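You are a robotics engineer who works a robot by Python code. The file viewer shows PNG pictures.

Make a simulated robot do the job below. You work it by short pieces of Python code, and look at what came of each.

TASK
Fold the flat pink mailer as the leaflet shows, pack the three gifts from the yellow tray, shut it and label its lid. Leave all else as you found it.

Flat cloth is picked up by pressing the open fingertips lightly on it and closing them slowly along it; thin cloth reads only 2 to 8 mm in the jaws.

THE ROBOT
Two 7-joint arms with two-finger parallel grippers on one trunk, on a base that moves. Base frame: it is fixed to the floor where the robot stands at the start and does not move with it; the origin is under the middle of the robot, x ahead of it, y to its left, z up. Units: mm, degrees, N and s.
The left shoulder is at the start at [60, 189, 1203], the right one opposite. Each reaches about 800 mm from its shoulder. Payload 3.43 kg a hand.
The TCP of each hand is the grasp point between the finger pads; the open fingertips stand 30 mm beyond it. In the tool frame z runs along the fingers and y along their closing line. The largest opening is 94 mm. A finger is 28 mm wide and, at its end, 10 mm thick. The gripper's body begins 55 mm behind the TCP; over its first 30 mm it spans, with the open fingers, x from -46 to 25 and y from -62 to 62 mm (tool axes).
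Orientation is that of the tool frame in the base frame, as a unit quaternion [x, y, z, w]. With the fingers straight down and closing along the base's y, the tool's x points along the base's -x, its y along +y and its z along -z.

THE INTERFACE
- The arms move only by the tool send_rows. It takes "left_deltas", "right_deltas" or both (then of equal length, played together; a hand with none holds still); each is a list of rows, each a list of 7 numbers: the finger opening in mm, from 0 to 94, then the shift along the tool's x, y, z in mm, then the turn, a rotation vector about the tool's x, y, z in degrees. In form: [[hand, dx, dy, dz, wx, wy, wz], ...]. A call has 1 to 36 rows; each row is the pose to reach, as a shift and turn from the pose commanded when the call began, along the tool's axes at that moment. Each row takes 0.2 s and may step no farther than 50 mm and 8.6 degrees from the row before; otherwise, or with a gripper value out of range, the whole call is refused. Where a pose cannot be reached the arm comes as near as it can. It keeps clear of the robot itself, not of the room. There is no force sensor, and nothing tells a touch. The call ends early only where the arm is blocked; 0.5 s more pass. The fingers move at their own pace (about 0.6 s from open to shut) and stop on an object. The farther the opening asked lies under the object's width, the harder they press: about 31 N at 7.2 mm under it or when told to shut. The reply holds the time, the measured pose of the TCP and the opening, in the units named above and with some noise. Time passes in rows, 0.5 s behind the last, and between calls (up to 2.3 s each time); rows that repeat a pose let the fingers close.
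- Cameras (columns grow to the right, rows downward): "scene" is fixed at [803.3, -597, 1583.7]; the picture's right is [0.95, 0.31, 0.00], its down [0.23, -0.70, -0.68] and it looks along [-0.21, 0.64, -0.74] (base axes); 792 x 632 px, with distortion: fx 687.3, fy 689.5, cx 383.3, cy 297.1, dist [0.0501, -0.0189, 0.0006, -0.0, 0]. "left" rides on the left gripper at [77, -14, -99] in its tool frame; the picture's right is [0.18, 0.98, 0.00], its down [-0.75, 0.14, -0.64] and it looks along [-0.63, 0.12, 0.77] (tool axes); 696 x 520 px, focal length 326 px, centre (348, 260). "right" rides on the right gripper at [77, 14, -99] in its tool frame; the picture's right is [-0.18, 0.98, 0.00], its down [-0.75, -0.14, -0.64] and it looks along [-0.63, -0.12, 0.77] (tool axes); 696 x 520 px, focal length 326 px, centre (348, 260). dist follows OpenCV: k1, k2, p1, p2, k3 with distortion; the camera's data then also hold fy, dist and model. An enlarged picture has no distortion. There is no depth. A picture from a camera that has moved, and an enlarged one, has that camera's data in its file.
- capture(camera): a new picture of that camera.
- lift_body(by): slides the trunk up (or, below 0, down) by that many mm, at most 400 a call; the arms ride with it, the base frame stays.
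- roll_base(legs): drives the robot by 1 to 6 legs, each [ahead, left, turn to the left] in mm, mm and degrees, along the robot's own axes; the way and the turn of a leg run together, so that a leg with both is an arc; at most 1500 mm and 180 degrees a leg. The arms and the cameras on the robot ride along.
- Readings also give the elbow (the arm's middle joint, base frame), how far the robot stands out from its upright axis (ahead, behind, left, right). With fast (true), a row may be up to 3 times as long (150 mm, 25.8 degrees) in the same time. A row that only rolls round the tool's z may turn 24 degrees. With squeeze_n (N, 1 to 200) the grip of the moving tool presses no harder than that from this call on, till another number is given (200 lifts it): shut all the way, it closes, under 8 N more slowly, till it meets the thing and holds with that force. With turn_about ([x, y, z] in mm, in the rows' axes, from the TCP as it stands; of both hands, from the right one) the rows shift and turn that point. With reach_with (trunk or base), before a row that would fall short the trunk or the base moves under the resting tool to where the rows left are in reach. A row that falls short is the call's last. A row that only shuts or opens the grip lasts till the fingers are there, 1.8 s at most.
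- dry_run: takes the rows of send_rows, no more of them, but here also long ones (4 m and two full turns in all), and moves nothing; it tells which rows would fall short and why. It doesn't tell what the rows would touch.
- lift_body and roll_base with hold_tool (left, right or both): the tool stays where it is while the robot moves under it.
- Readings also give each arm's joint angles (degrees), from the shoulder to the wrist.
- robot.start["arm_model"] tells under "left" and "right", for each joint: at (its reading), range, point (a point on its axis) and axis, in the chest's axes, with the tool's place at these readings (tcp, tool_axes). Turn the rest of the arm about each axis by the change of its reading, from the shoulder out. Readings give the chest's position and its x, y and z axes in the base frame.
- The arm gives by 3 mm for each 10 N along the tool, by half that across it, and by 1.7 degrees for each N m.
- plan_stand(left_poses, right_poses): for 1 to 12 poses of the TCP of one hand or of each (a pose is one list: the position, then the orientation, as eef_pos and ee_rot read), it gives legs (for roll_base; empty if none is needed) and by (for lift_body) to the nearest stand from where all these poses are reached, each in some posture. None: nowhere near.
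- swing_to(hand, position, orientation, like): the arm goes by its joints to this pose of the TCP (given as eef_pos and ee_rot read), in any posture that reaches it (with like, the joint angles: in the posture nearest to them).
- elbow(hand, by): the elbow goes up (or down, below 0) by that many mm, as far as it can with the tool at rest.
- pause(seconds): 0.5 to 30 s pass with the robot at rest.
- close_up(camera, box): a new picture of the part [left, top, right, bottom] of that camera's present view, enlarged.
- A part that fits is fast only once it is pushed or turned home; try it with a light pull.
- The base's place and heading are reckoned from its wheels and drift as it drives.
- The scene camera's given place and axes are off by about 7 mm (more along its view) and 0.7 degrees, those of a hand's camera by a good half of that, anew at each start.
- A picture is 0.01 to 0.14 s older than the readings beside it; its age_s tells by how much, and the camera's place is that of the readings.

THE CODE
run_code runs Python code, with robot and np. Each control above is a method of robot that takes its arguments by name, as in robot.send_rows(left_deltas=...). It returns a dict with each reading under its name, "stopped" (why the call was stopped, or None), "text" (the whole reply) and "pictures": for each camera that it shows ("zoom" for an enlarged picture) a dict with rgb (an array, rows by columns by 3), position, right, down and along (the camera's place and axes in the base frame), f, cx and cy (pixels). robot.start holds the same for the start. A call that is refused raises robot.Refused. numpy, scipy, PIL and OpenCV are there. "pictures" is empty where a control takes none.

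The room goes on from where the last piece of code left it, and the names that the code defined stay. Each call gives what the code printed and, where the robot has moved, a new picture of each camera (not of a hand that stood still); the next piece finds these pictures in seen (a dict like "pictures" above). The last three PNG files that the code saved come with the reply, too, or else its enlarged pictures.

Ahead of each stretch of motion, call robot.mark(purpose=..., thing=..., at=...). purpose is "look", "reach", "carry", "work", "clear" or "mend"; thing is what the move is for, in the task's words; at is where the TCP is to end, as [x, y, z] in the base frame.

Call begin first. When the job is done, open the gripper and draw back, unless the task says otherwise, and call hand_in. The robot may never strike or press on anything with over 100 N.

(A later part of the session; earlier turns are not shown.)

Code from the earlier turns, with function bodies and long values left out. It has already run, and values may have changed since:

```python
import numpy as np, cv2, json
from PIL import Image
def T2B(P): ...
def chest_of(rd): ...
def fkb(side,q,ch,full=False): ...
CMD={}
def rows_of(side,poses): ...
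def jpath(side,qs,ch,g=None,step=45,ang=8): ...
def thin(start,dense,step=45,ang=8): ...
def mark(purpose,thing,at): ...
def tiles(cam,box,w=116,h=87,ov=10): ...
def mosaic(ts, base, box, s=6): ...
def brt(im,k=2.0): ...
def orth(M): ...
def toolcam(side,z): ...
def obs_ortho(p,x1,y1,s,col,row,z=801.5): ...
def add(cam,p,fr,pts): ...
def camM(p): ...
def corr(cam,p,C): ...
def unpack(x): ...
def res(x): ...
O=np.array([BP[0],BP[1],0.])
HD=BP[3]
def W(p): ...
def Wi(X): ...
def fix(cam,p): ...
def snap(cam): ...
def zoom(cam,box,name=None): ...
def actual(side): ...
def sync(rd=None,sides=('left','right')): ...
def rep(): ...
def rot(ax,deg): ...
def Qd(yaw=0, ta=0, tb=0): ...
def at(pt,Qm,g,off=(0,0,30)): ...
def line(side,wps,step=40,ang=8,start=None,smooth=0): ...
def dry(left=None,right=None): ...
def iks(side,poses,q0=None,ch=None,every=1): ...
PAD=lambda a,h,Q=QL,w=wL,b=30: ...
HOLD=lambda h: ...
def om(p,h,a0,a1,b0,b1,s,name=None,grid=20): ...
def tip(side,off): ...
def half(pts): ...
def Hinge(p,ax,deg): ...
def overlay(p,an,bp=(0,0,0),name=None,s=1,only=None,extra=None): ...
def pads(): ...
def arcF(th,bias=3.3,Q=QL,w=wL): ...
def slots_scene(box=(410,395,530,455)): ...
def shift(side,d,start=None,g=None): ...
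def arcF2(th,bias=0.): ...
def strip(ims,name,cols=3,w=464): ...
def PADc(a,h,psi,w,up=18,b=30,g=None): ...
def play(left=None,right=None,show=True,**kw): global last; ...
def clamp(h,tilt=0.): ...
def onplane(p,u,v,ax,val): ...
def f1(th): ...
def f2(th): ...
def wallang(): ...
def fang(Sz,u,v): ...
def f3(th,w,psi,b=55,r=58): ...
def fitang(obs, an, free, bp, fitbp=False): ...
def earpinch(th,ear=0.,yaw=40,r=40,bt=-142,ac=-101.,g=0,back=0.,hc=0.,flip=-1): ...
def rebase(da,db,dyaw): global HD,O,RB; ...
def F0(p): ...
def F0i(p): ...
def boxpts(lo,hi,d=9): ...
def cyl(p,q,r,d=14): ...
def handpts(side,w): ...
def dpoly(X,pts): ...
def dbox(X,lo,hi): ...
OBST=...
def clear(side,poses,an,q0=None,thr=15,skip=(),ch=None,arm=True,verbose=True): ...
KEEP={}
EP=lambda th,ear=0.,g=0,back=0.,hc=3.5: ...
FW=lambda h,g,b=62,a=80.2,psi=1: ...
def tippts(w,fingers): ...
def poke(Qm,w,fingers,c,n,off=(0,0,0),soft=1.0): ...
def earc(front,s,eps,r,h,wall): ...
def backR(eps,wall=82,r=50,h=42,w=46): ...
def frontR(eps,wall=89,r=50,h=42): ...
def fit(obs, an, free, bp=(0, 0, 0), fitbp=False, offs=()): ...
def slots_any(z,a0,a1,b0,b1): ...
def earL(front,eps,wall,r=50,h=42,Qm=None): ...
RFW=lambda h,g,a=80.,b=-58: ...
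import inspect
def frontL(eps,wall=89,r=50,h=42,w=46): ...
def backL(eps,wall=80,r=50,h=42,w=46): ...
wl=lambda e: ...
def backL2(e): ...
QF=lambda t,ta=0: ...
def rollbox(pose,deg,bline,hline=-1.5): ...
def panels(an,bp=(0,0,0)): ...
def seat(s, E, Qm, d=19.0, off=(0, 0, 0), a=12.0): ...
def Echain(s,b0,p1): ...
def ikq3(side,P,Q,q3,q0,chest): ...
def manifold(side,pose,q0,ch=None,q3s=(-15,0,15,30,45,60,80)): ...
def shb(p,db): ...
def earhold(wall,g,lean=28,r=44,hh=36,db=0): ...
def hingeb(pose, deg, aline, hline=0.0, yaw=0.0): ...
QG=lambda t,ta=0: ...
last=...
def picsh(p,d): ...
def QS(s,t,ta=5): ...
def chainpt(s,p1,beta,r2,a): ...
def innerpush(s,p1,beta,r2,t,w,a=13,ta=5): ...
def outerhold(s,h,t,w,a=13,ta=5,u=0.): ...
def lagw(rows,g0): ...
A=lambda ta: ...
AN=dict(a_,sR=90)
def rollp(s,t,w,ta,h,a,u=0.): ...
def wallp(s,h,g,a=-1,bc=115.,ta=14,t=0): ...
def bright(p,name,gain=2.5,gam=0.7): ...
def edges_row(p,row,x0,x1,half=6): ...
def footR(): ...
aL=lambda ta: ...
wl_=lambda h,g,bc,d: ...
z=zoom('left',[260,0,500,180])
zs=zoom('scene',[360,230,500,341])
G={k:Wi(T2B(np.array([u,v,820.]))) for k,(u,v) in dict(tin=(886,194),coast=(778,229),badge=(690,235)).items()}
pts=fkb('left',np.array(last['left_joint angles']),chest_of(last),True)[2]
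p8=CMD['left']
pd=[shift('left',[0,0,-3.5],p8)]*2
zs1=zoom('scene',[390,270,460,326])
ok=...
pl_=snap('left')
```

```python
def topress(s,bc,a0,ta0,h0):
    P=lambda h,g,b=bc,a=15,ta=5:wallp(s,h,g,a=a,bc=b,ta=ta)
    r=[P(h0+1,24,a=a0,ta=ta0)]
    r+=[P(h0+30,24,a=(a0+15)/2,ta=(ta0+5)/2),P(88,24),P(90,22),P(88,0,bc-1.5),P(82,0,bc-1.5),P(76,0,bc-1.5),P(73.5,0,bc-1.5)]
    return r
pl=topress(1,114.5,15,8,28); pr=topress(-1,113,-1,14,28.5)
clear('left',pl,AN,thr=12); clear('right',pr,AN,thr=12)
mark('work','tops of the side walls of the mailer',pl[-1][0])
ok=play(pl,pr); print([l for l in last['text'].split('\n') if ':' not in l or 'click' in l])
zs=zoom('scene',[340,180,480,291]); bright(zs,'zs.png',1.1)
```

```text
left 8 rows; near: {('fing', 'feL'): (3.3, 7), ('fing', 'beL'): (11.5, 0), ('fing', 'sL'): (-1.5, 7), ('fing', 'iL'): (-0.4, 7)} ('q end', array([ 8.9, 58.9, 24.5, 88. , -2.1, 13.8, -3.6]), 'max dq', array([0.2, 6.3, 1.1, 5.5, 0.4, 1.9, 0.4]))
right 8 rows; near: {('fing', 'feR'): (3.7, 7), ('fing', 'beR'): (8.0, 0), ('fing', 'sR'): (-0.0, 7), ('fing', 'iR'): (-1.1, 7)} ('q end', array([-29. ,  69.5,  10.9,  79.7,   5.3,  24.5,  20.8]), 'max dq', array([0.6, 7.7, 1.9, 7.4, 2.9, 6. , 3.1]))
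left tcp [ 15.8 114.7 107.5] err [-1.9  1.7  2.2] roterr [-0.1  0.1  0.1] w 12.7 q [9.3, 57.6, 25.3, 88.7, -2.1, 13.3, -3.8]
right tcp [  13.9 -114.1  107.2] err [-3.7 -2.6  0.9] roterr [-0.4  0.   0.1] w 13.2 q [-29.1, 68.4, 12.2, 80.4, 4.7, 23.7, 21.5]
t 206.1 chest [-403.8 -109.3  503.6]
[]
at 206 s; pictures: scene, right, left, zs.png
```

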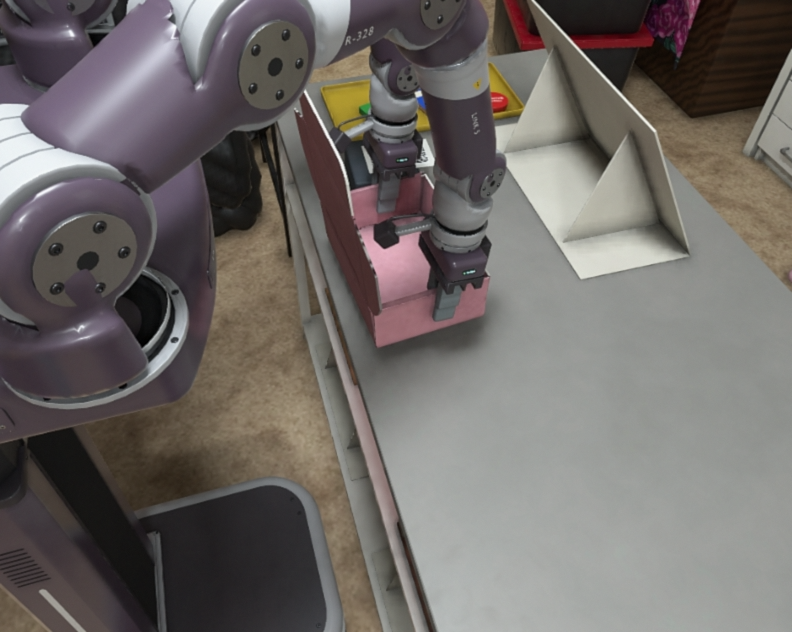

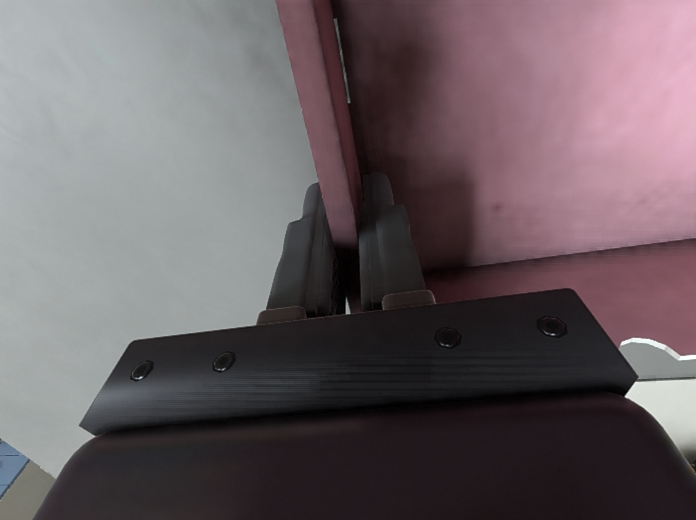

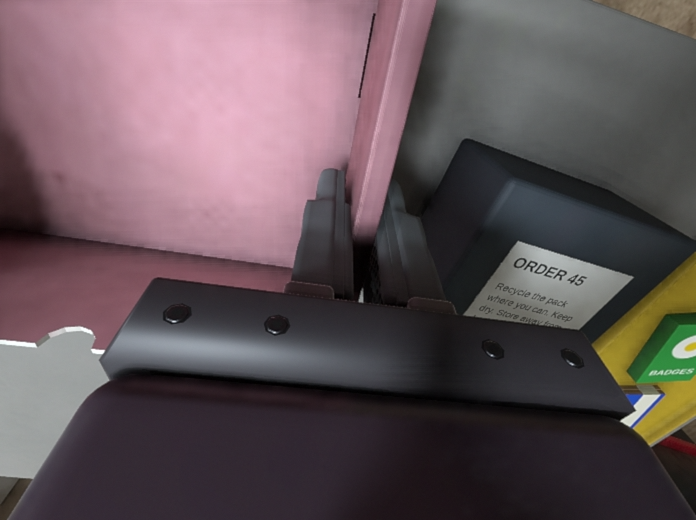

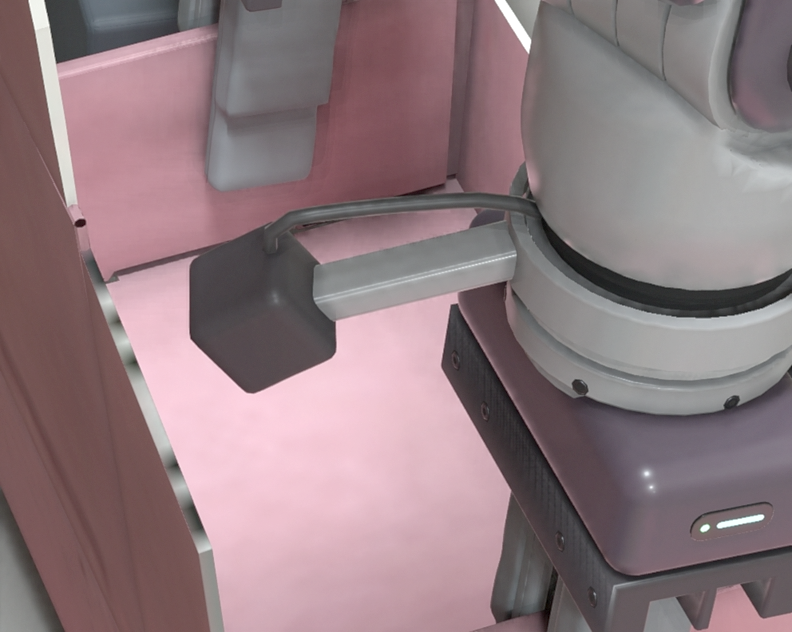

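```python
def follow(p_from,p_to,p):
    R_=p_to[1]@p_from[1].T; return (p_to[0]+R_@(p[0]-p_from[0]),R_@p[1],p[2])
Lc=tuple(CMD['left']); Rc=tuple(CMD['right']); Lt=wl_(27.5,0,114.5,0)
pl=line('left',[shift('left',[0,0,8],Lt)],step=22)+[Lt]
pr=[follow(Lc,p,Rc) for p in pl]
print(Wi(pr[-1][0]))
mark('mend','mailer, set back on the table',pl[-1][0])
ok=play(pl,pr)
def grip(left=None,right=None,**kw):
    a={s:[(CMD[s][0],CMD[s][1],float(g))] for s,g in (('left',left),('right',right)) if g is not None}
    return play(a.get('left'),a.get('right'),**kw)
ps=snap('scene'); overlay(ps,AN,name='s.png',s=1)
```

```text
[  19.2 -110.    60.2]
left tcp [ 18.7 115.8  63.7] err [-0.5  1.3  4.5] roterr [-0.1 -0.1 -0. ] w 12.7 q [9.5, 67.6, 23.4, 79.6, -2.7, 17.3, -3.5]
right tcp [  16.6 -112.    63.9] err [-2.6 -2.   3.6] roterr [-0.1 -0.2  0.1] w 13.3 q [-28.6, 78.3, 10.3, 70.6, 6.9, 28.2, 19.0]
t 207.2 chest [-405.9 -109.1  504.7]
at 207 s; pictures: scene, right, left, s.png
```

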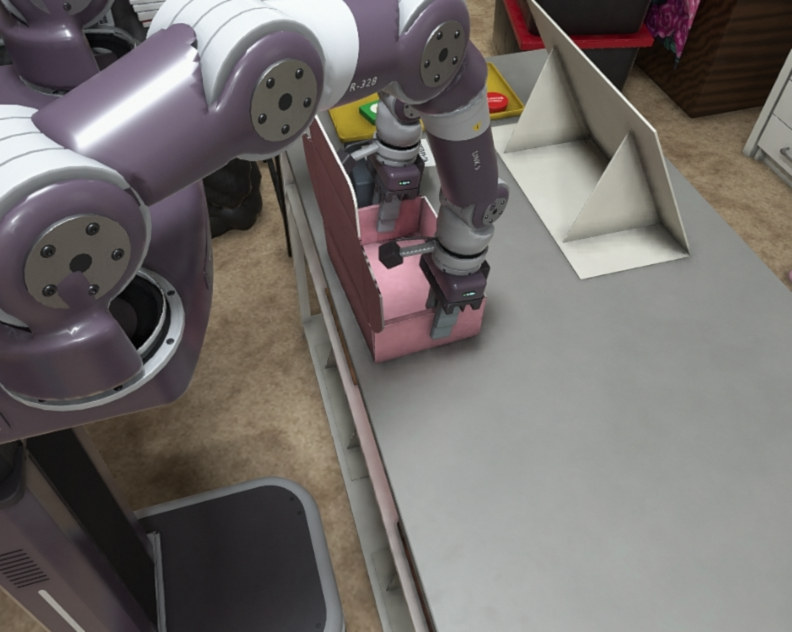

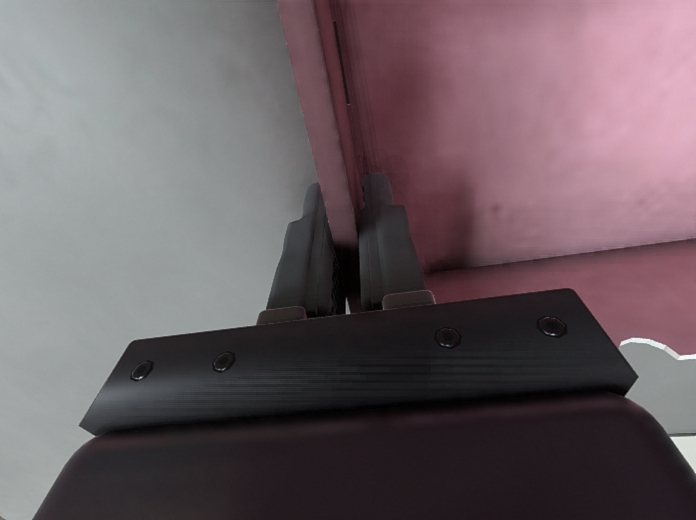

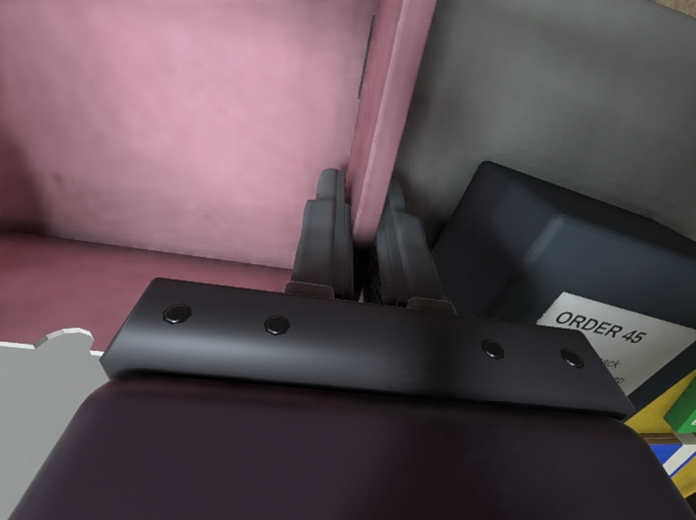

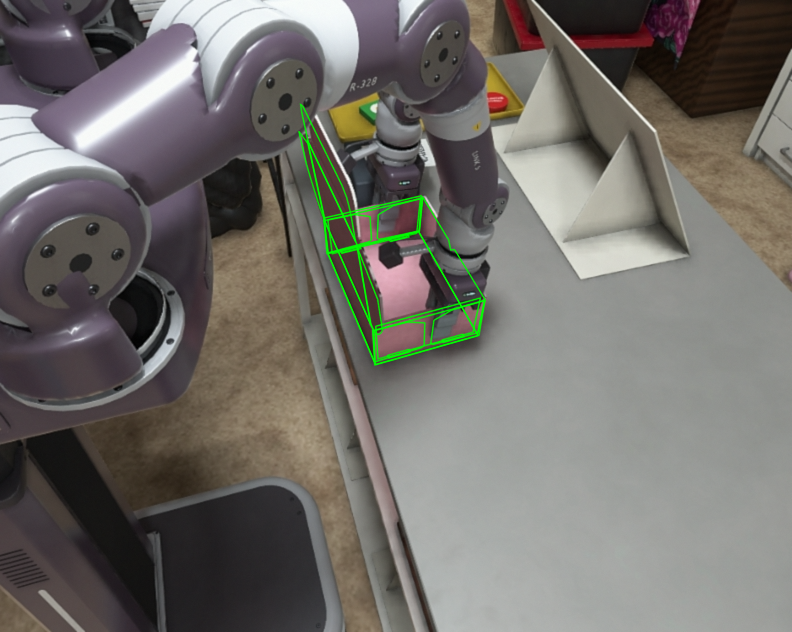

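```python
mark('clear','side walls of the mailer',wallp(1,90,28,a=15,bc=113,ta=5)[0])
ok=grip(28,28)
if ok and last['left_width']>24 and last['right_width']>24:
    PL=lambda h,g:wallp(1,h,g,a=15,bc=112.5,ta=5); PR=lambda h,g:wallp(-1,h,g,a=15,bc=110,ta=5)
    ok=play([PL(60,28),PL(88,28),PL(90,28),PL(90,0)],[PR(60,28),PR(88,28),PR(90,28),PR(90,0)])
    if ok and last['left_width']<3 and last['right_width']<3:
        mark('work','tops of the side walls of the mailer',PL(74,0)[0])
        ok=play([PL(81,0),PL(75,0),PL(73.5,0)],[PR(81,0),PR(75,0),PR(73.5,0)])
        print([l for l in last['text'].split('\n') if ':' not in l or 'click' in l])
zs=zoom('scene',[340,180,480,291]); bright(zs,'zs.png',1.1)
```

```text
left tcp [ 16.9 114.8  58.2] err [-2.3  0.3 -1.1] roterr [-0.3  0.2 -0. ] w 28.2 q [9.2, 68.3, 23.6, 79.3, -2.2, 17.0, -3.7]
right tcp [  17.6 -108.2   61.5] err [-1.7  1.8  1.3] roterr [-0.2 -0.2  0.1] w 28.2 q [-29.0, 78.6, 10.2, 70.2, 6.9, 28.2, 19.5]
t 208.8 chest [-402.6 -109.   505.3]
left tcp [ 15.6 110.8 121.4] err [-2.1 -1.7 -0.4] roterr [1.5 0.  0.2] w 18.0 q [8.1, 54.6, 26.1, 90.4, -8.1, 13.9, 3.5]
right tcp [  16.6 -108.   124.9] err [-1.  2.  2.] roterr [-0.2  0.3 -0. ] w 0.1 q [-29.5, 65.3, 12.6, 81.5, 5.1, 25.3, 21.7]
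t 211.0 chest [-402.7 -109.   505.2]
at 211 s; pictures: scene, right, left, zs.png
```

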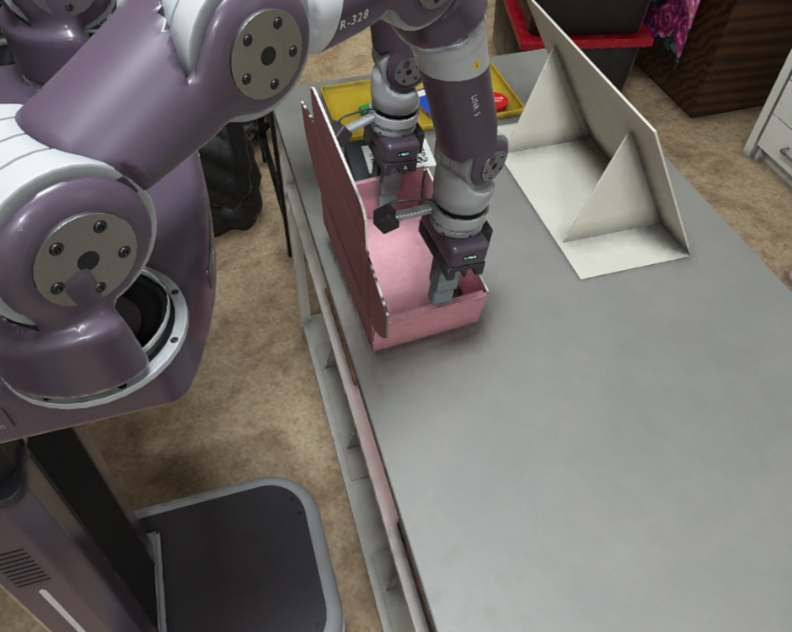

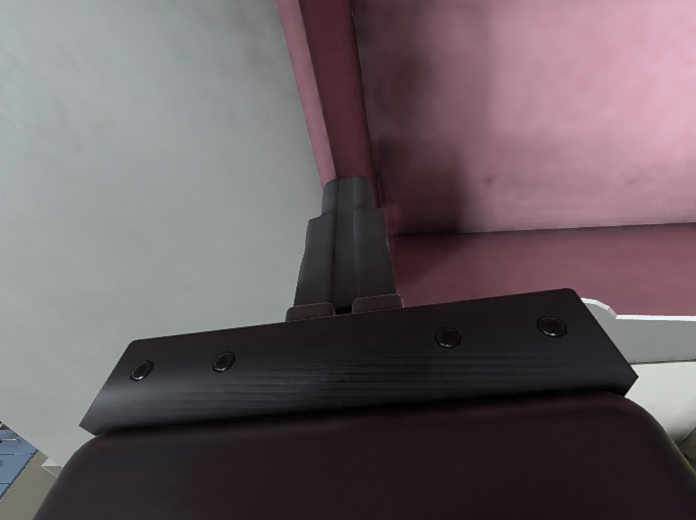

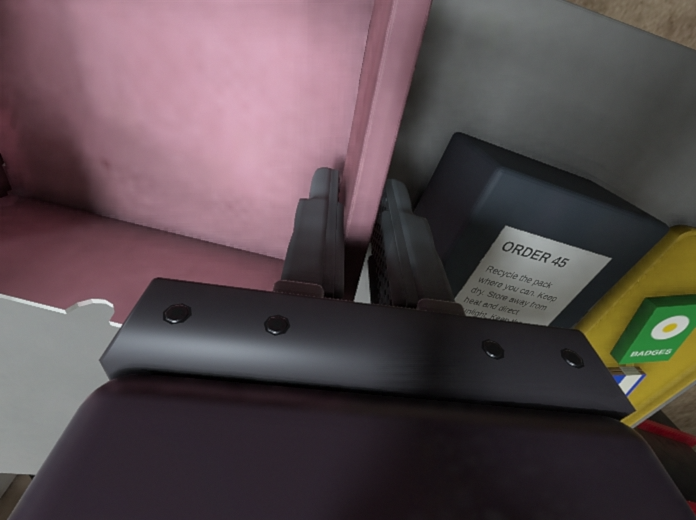

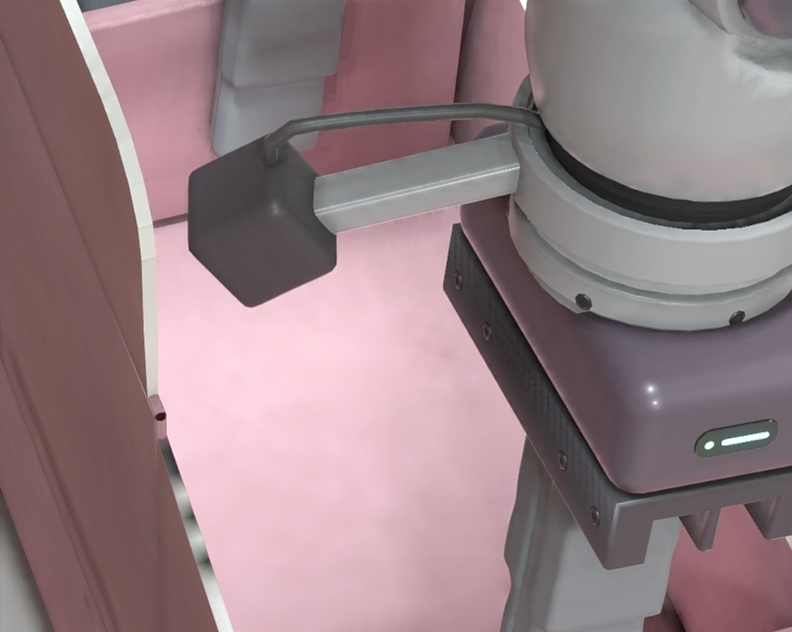

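```python
zs=zoom('scene',[280,130,560,380]); bright(zs,'zs.png',1.1)
zr=zoom('right',[250,0,490,180]); bright(zr,'zr.png',1.8)
zl=zoom('left',[260,0,500,180]); bright(zl,'zl.png',1.3)
ps=snap('scene'); pl_=snap('left'); pr_=snap('right')
```

```text
at 211 s; pictures: zs.png, zr.png, zl.png
```

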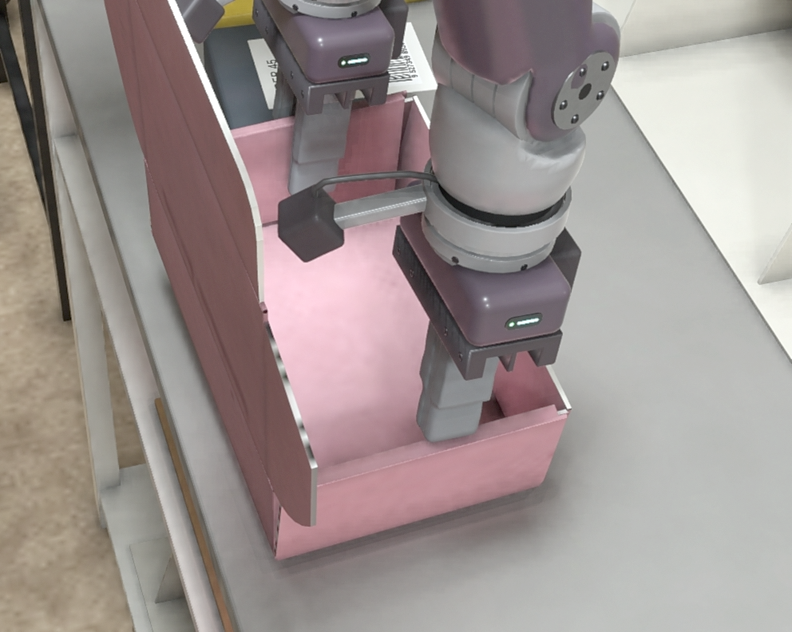

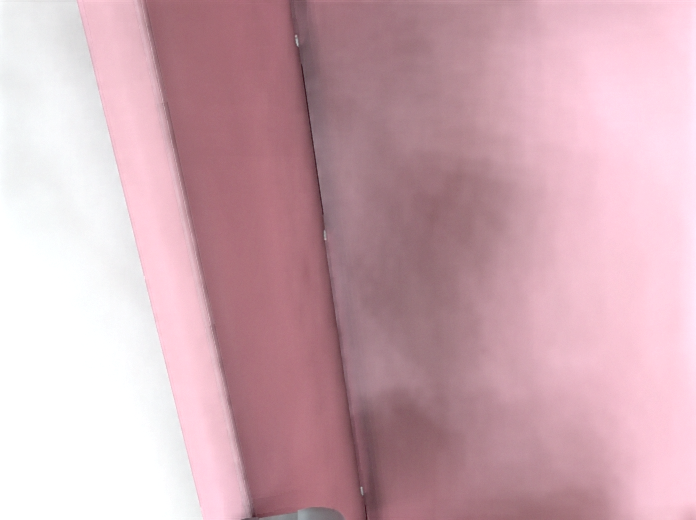

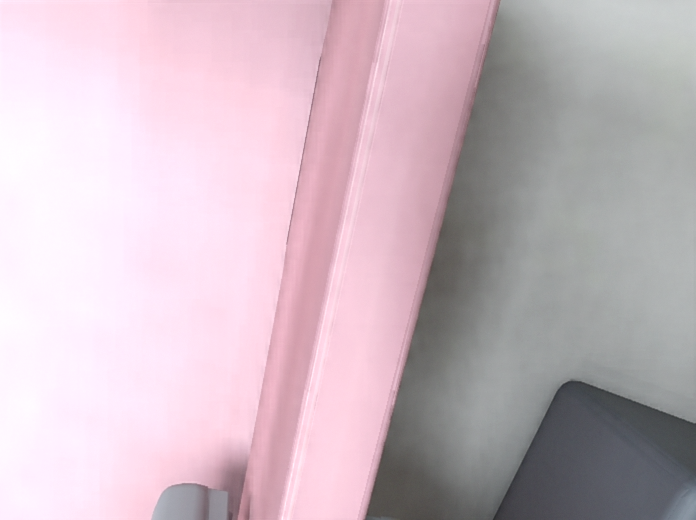

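```python
pl=line('left',[wl_(40,0,114,0),wl_(28.5,0,114.5,0)],step=22)+[wl_(28,0,114.5,3.5),wl_(27.5,0,114.5,7)]
mark('mend','mailer and its left inner wall',pl[-1][0])
ok=play(pl,None)
zs=zoom('scene',[350,200,440,272]); bright(zs,'zs.png',1.1)
zl=zoom('left',[260,0,500,180]); bright(zl,'zl.png',1.3)
```

```text
left tcp [ 16.6 113.6  62. ] err [-2.5 -1.2  2.7] roterr [-2.   0.1  0.1] w 14.3 q [6.4, 69.1, 21.3, 81.4, -19.0, 16.9, 16.0]
right tcp [  15.3 -108.5  123.8] err [-2.3  1.5  0.9] roterr [-0.2  0.2  0. ] w 0.1 q [-29.5, 65.5, 13.4, 80.5, 5.1, 25.4, 21.5]
t 212.7 chest [-404.  -108.3  506.5]
at 213 s; pictures: scene, left, zs.png, zl.png
```

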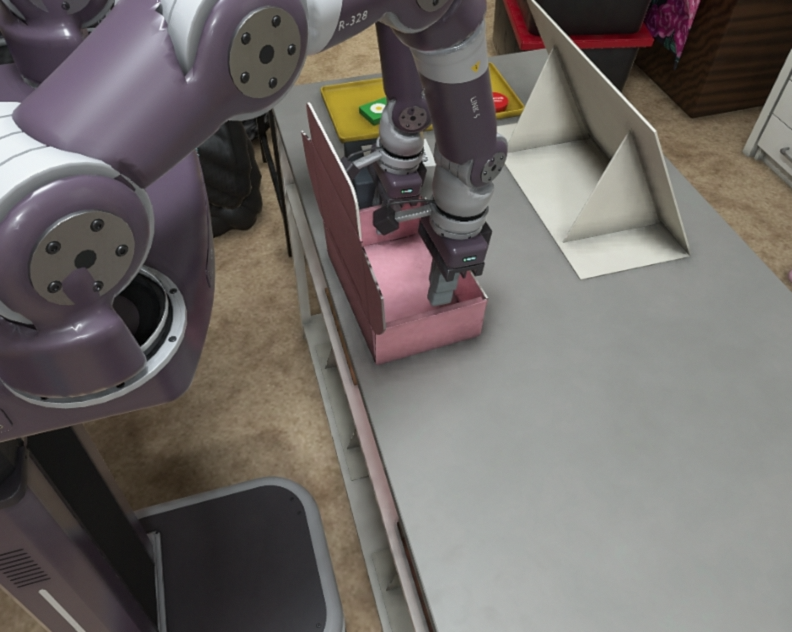

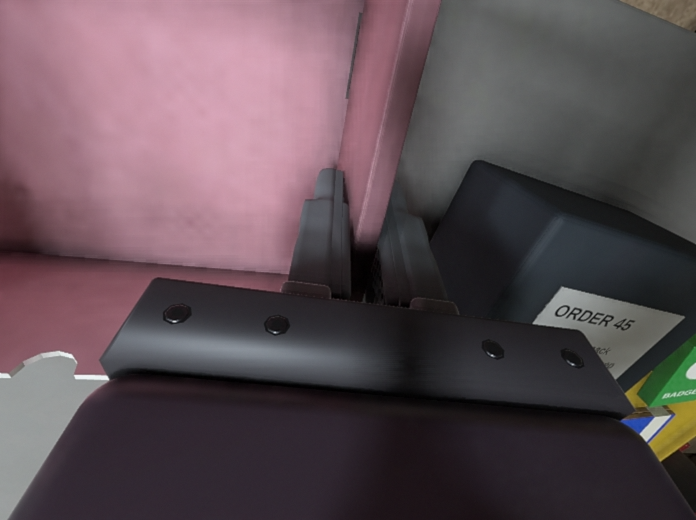

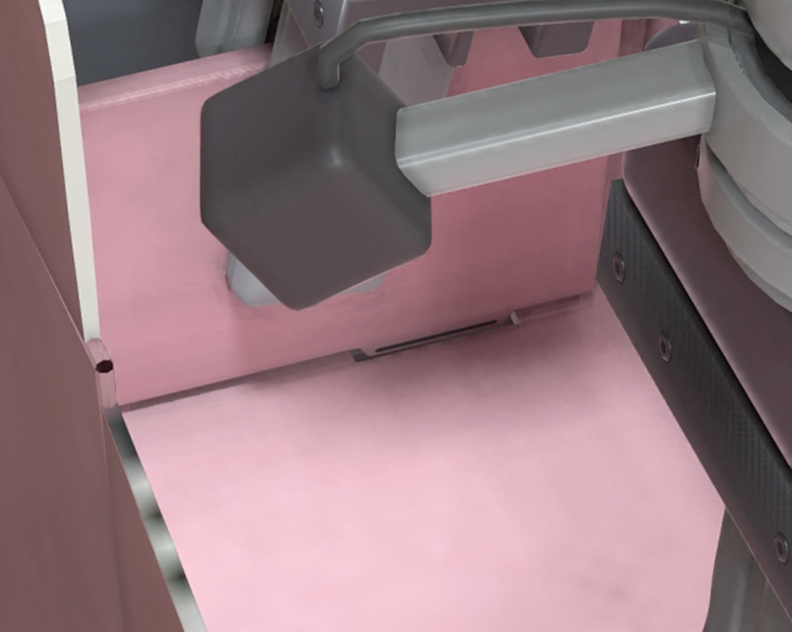

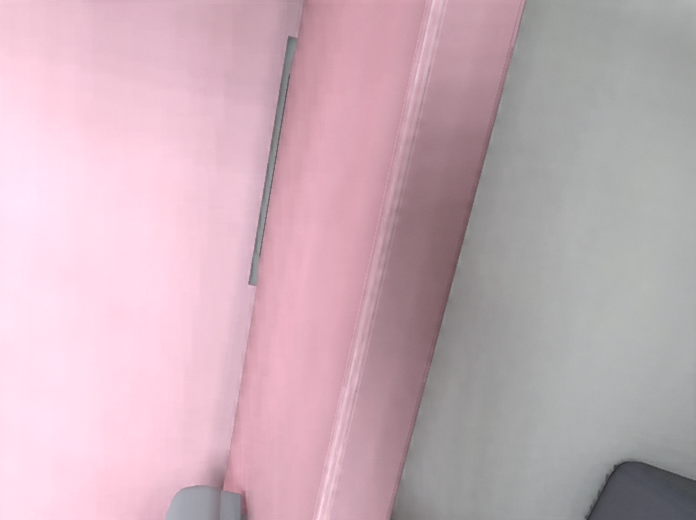

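```python
p7=CMD['left']
pl=[shift('left',[0,1,-1],p7),shift('left',[0,2.5,-3.5],p7),shift('left',[0,3,-6],p7)]
pr=[PR(80,0),PR(75,0),PR(74,0)]
mark('work','left inner wall of the mailer',pl[-1][0])
ok=play(pl,pr,squeeze_n=20); print([l for l in last['text'].split('\n') if ':' not in l or 'click' in l])
zs=zoom('scene',[350,200,440,272]); bright(zs,'zs.png',1.1)
zl=zoom('left',[260,0,500,180]); bright(zl,'zl.png',1.3)
```

```text
left tcp [ 16.2 113.8  61.5] err [-2.9 -4.1  8.2] roterr [-1.5 -0.  -0. ] w 14.8 q [6.5, 69.8, 21.0, 80.5, -19.5, 17.4, 16.3]
right tcp [  14.  -109.9  111.2] err [-3.6  0.1  4.3] roterr [ 0.  -0.1  0.1] w 0.1 q [-29.4, 68.1, 13.3, 78.2, 5.2, 25.0, 21.3]
t 213.5 chest [-406.5 -111.7  506.3]
[]
at 214 s; pictures: scene, right, zs.png, zl.png
```

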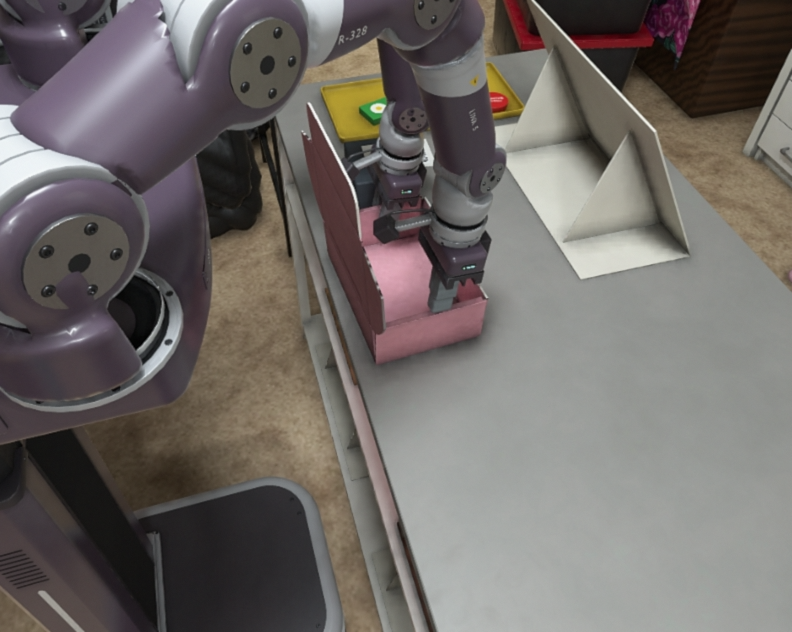

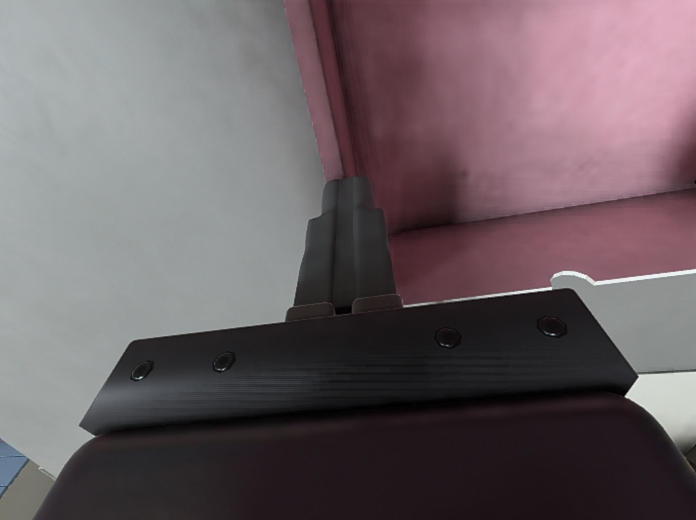

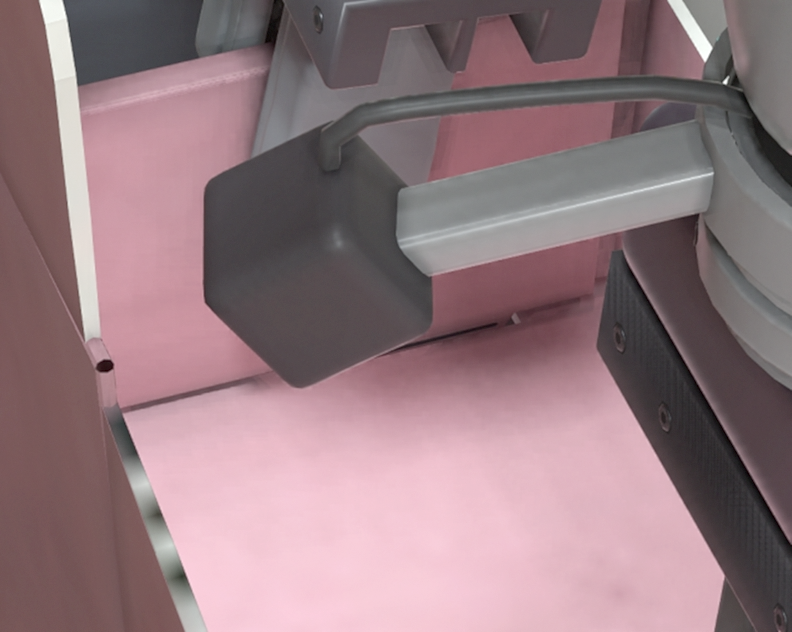

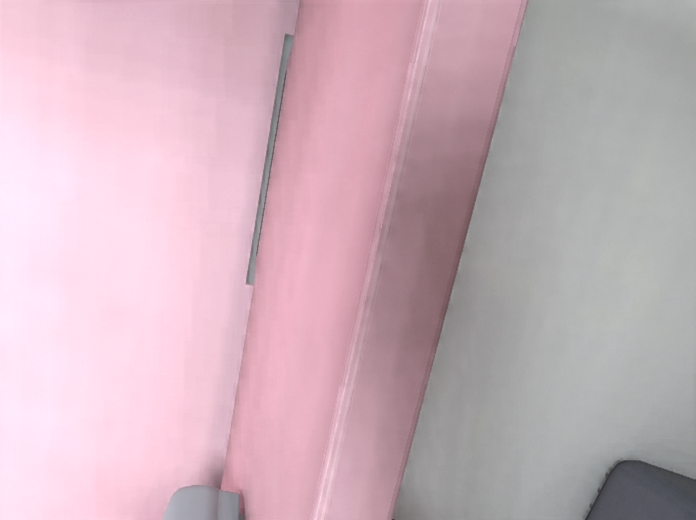

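```python
mark('work','left inner wall of the mailer (does it hold)',p7[0])
ok=play([shift('left',[0,0,-1],p7)],None)
ok=grip(left=28,squeeze_n=200)
zs=zoom('scene',[350,200,440,272]); bright(zs,'zs.png',1.1)
zl=zoom('left',[260,0,500,180]); bright(zl,'zl.png',1.3)
```

```text
left tcp [ 16.3 113.7  61.5] err [-2.9 -1.2  3.2] roterr [-1.5 -0.1  0.1] w 14.7 q [6.2, 69.4, 21.4, 80.8, -19.9, 17.3, 17.0]
right tcp [  16.2 -108.2  110. ] err [-1.4  1.8  3.2] roterr [-0.1  0.   0. ] w 0.1 q [-29.4, 67.8, 13.4, 78.5, 5.1, 25.0, 21.4]
t 214.0 chest [-405.7 -109.9  506.2]
left tcp [ 17.6 113.6  57.6] err [-1.6 -1.2 -0.7] roterr [-0.3  0.1  0.2] w 27.7 q [5.4, 69.5, 22.1, 79.6, -23.2, 17.9, 21.1]
right tcp [  16.1 -109.3  111.3] err [-1.5  0.7  4.4] roterr [-0.1  0.1  0. ] w 0.1 q [-29.4, 67.8, 13.4, 78.6, 5.1, 25.0, 21.5]
t 214.9 chest [-404.7 -107.8  506.1]
at 215 s; pictures: scene, left, zs.png, zl.png
```

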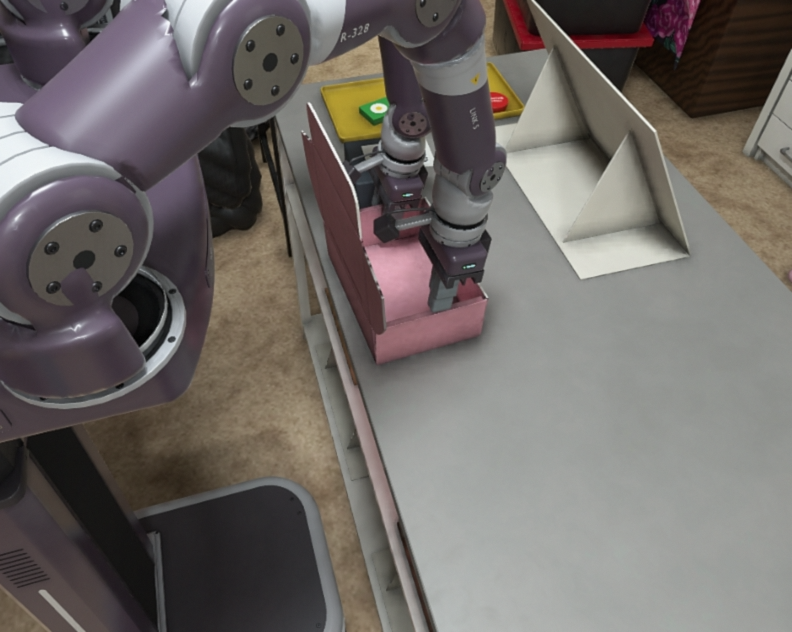

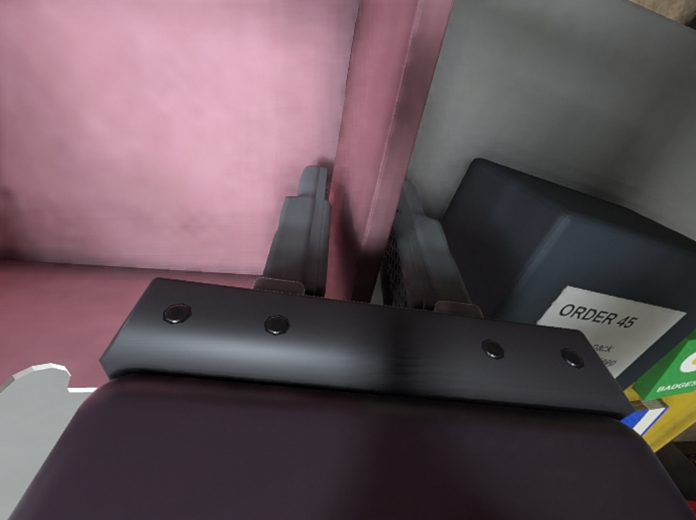

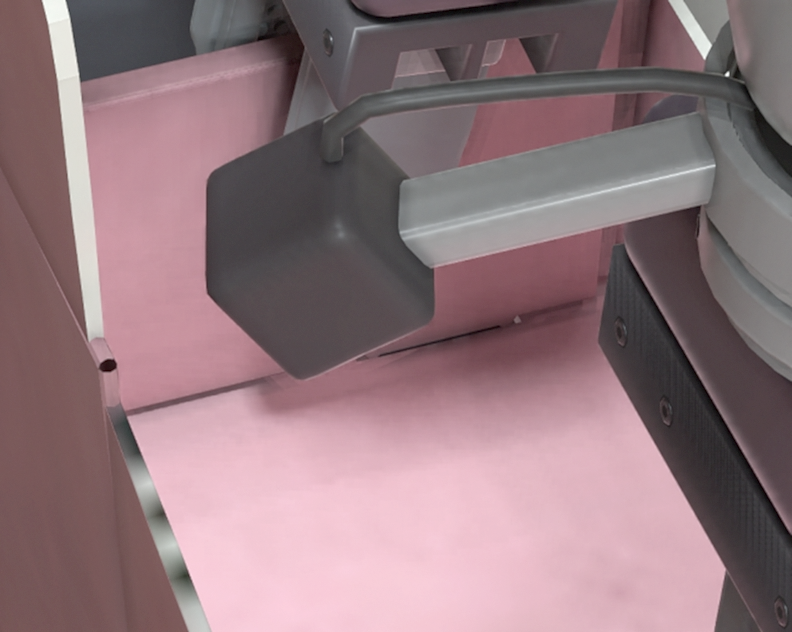

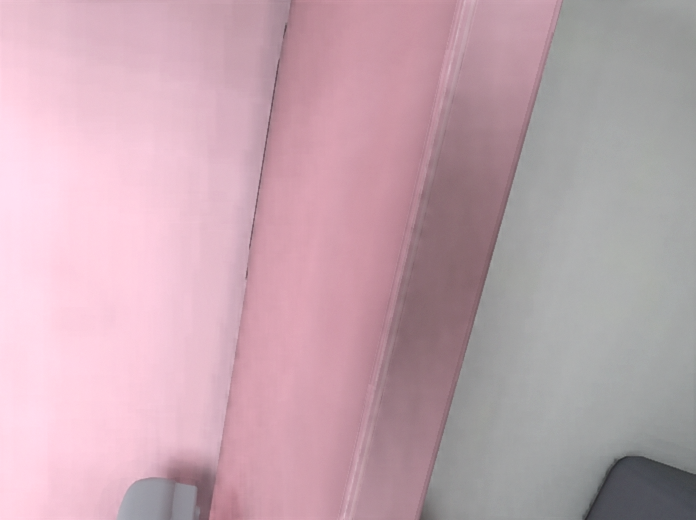

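```python
pl=[wl_(52,28,115.5,3.5),wallp(1,88,28,a=15,bc=114.5,ta=5),PL(90,28),PL(90,0)]
mark('reach','top of the left side wall of the mailer',pl[-1][0])
ok=play(pl,[PR(76,0)])
if ok and last['left_width']<3:
    mark('work','top of the left side wall of the mailer',PL(74,0)[0])
    ok=play([PL(81,0),PL(75,0),PL(73.5,0)],None)
zs=zoom('scene',[350,200,440,272]); bright(zs,'zs.png',1.1)
zl=zoom('left',[260,0,500,180]); bright(zl,'zl.png',1.3)
```

```text
left tcp [ 18.8 112.5 122.7] err [ 1.2 -0.   0.9] roterr [-0.4  0.2  0.3] w 0.1 q [9.2, 57.9, 20.3, 93.0, -0.8, 14.1, -4.9]
right tcp [  16.4 -109.6  111.5] err [-1.2  0.4  2.6] roterr [-0.1  0.1  0. ] w 0.1 q [-29.4, 67.6, 13.5, 78.8, 5.1, 24.7, 21.5]
t 216.3 chest [-404.7 -109.3  505.4]
left tcp [ 17.4 111.8 110.1] err [-0.3 -0.7  4.7] roterr [-0.3  0.1  0.2] w 0.1 q [9.3, 60.0, 20.6, 91.4, -0.8, 13.1, -4.9]
right tcp [  16.3 -108.6  112.2] err [-1.3  1.4  3.3] roterr [-0.  -0.1  0.1] w 0.1 q [-29.4, 67.7, 13.4, 78.6, 5.1, 24.7, 21.5]
t 217.4 chest [-404.7 -109.4  505.9]
at 217 s; pictures: scene, left, zs.png, zl.png
```

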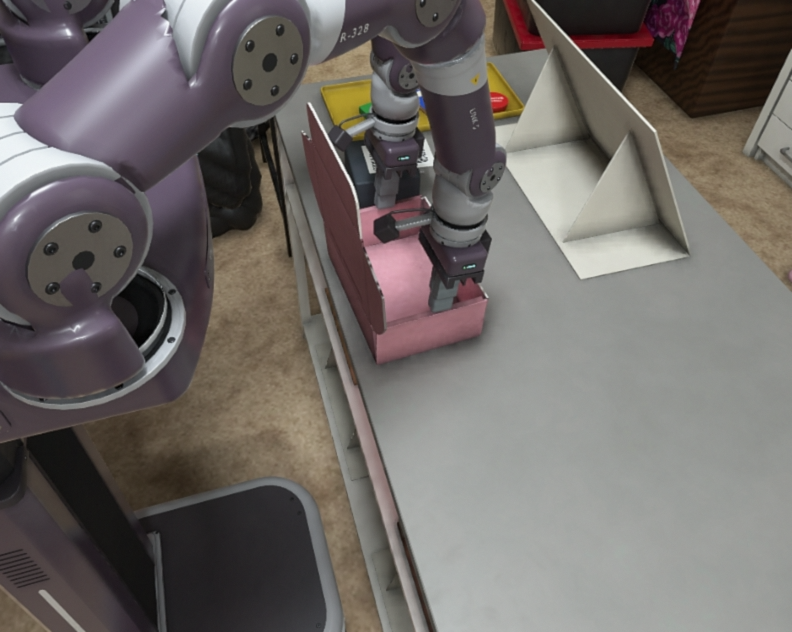

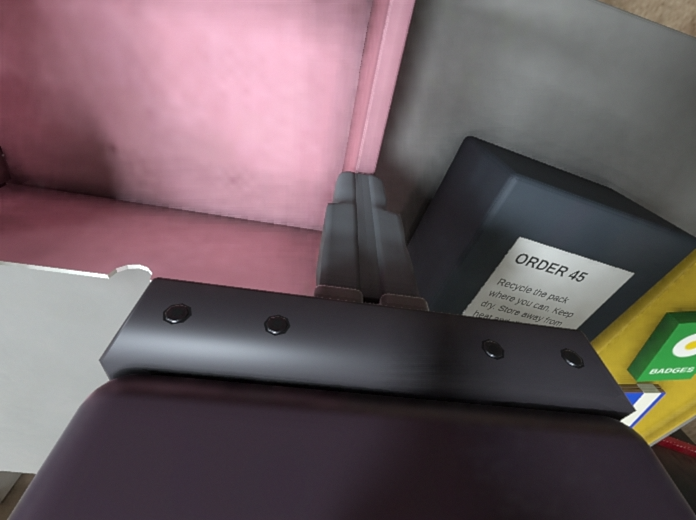

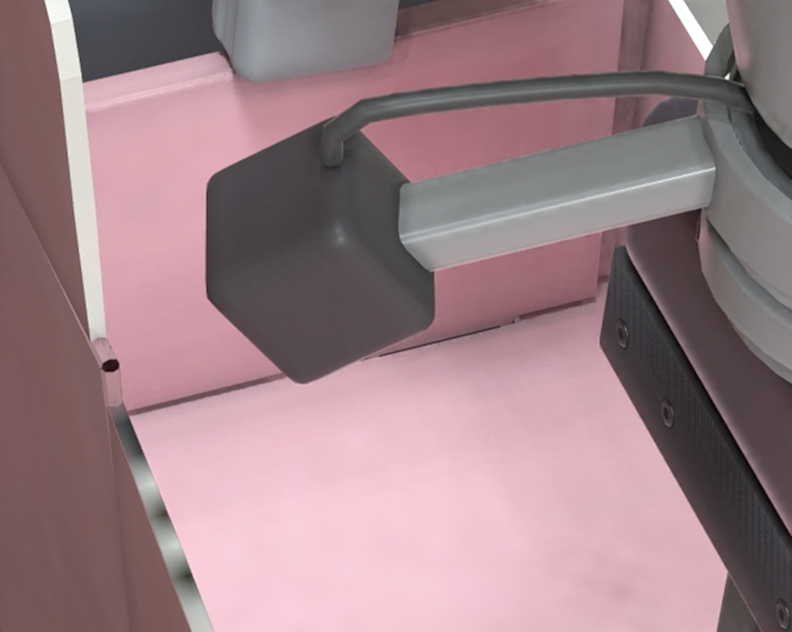

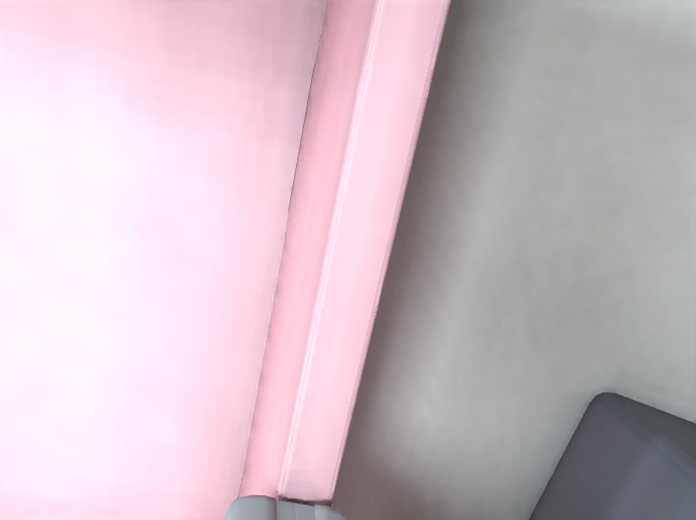

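```python
t_=KEEP['trayS']
for h in (16,22):
    print(h,[np.round(onplane(t_,u,v,'h',h),1) for u,v in ((147,340),(205,392),(278,294))], onplane(t_,207,410,'h',2))
print('tray',[np.round(onplane(t_,u,v,'h',10)) for u,v in ((3,268),(80,465),(775,345),(640,176))])
print('tin',onplane(t_,655,314,'h',22),onplane(t_,601,314,'h',22),onplane(t_,710,314,'h',22),onplane(t_,655,341,'h',22),onplane(t_,657,365,'h',2))
ch=chest_of(last); print(Wi(ch[0]),ch[1],HD)
ch2=(ch[0]+np.array([-250*np.sin(np.radians(ch[1])),250*np.cos(np.radians(ch[1])),-110]),ch[1]); print(Wi(ch2[0]))
for nm,p,q0 in (('badge',at([167,467,6],Qd(25,-10,0),60),[0,90,10,50,0,30,0]),('coast',at([254,454,6],Qd(15,-22,0),90),[0,90,10,50,0,30,0]),
   ('tin35',at([359,411,12],Qd(0,-35,0),70),[0,90,10,30,0,30,0]),('tin40',at([359,411,12],Qd(0,-40,0),70),[0,90,10,30,0,30,0]),('tin30',at([359,411,12],Qd(0,-30,0),70),[0,90,10,30,0,30,0]),
   ('put',at([20,-50,8],Qd(0,0,10),60),[-40,90,10,50,0,30,40])):
    print(nm); manifold('left',p,q0,ch=ch2,q3s=(0,20))
```

```text
16 [array([ 94.1, 478.1,  16. ]), array([107.3, 422.8,  16. ]), array([174.5, 497.2,  16. ])] [109.7 426.9   2. ]
22 [array([ 91.3, 469.1,  22. ]), array([104.3, 414.2,  22. ]), array([171.1, 488. ,  22. ])] [109.7 426.9   2. ]
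tray [array([ 45., 580.,  10.]), array([ 30., 391.,  10.]), array([410., 374.,  10.]), array([417., 555.,  10.])]
tin [352.9 404.5  22. ] [325.9 413.9  22. ] [380.5 395.   22. ] [341.7 381.3  22. ] [348.8 387.9   2. ]
[-404.7 -109.4  505.9] 35.3 38.55194479750149
[-390.5  140.2  395.9]
badge
    [21. 72.  0. 80.  9. 19. -1.] alt [-171.  -19.  179.] elbow [-24. 420. 460.] 0.0
    [21. 63. 20. 66.  8. 21. -0.] alt [-172.  -21.  180.] elbow [-33. 417. 453.] 0.0
coast
    [ 18.  79.   0.  65.  21.  16. -19.] alt [-159.  -16.  161.] elbow [-14. 407. 423.] 0.0
    [ 18.  71.  20.  50.  18.  18. -16.] alt [-162.  -18.  164.] elbow [-24. 404. 413.] 0.0
tin35
    [ 12.  95.   0.  31.  15.  20. -21.] alt [-165.  -20.  159.] elbow [-13. 374. 334.] 0.0
    [ 12.  93.  20.   4.  11.  29. -17.] alt [-169.  -29.  163.] elbow [-34. 370. 295.] 3.6
tin40
    [ 12.  92.   0.  42.  40.   9. -47.] alt [-140.   -9.  133.] elbow [-10. 376. 352.] 0.0
    [ 12.  86.  20.  21.  25.  14. -31.] alt [-155.  -14.  149.] elbow [-25. 373. 329.] 0.0
tin30
    [ 12. 102.   0.  14.   7.  35. -14.] alt [-173.  -35.  166.] elbow [-21. 371. 299.] 5.0
    [ 12.  92.  20.   4.   8.  33. -14.] alt [-172.  -33.  166.] elbow [-32. 369. 300.] 14.0
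put
    [-41.  73.   0.  77.  18.  24.  28.] alt [-162.  -24. -152.] elbow [-98. 106. 457.] 0.0
    [-41.  64.  20.  64.  16.  26.  30.] alt [-164.  -26. -150.] elbow [-105.  112.  449.] 0.0
at 217 s; pictures: none, as the robot has not moved
```

```python
hL=at([126,206,220],Qd(13,-8,0),76); hR=at([0,-480,200],Qd(-20,0,0),24)
pl=line('left',[shift('left',[0,0,35]),hL],step=40,smooth=21)
pr=line('right',[shift('right',[0,-10,40]),hR],step=48,smooth=24)
clear('left',pl,AN,thr=15); clear('right',pr,AN,thr=15)
mark('clear','folded mailer',hL[0])
ok=play(pl,pr)
if ok:
    mark('reach','gifts on the yellow tray',W(np.array([140,456,140.])))
    last=robot.roll_base(legs=[[0,250,0]]); print(last['stopped'],last['robot x, y, heading'])
    last=robot.lift_body(by=-110); print(last['stopped'])
    sync(last,('left','right')); rep()
    ps=snap('scene'); pl_=snap('left'); pr_=snap('right')
    overlay(ps,AN,name='s.png'); overlay(pr_,AN,name='r.png')
```

```text
left 6 rows; near: {} ('q end', array([20.2, 48.7, 11. , 87.6,  5.4, 25.2, -8.6]), 'max dq', array([2.4, 3. , 2. , 2.6, 1.6, 2.4, 1.4]))
right 9 rows; near: {} ('q end', array([23.3, 44.2, 15. , 98.4, -0.2, 22.4, -6.4]), 'max dq', array([6.7, 4.7, 1.9, 5.6, 1.2, 3.3, 4.1]))
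left tcp [120.3 205.9 248.8] err [-1.5 -0.1 -0.9] roterr [-0.1  0.1 -0.1] w 76.4 q [20.6, 47.7, 12.1, 88.0, 5.7, 24.8, -9.3]
right tcp [  -0.7 -477.1  230.5] err [-0.7  2.9  0.5] roterr [-0.2  0.2  0.1] w 24.0 q [23.0, 42.5, 17.5, 97.5, -0.5, 22.6, -5.9]
t 220.4 chest [-403.  -110.5  505.6]
None [206.4, -19.2, 35.0]
None
left tcp [133.  455.7 139.8] err [0. 0. 0.] roterr [0. 0. 0.] w 76.4 q [20.5, 47.6, 12.1, 88.0, 5.7, 24.9, -9.2]
right tcp [  14.9 -227.   122.1] err [0. 0. 0.] roterr [0. 0. 0.] w 24.0 q [23.0, 42.2, 17.7, 97.5, -0.5, 22.7, -5.9]
t 224.6 chest [-389.8  138.3  395.8]
at 225 s; pictures: scene, right, left, s.png, r.png
```

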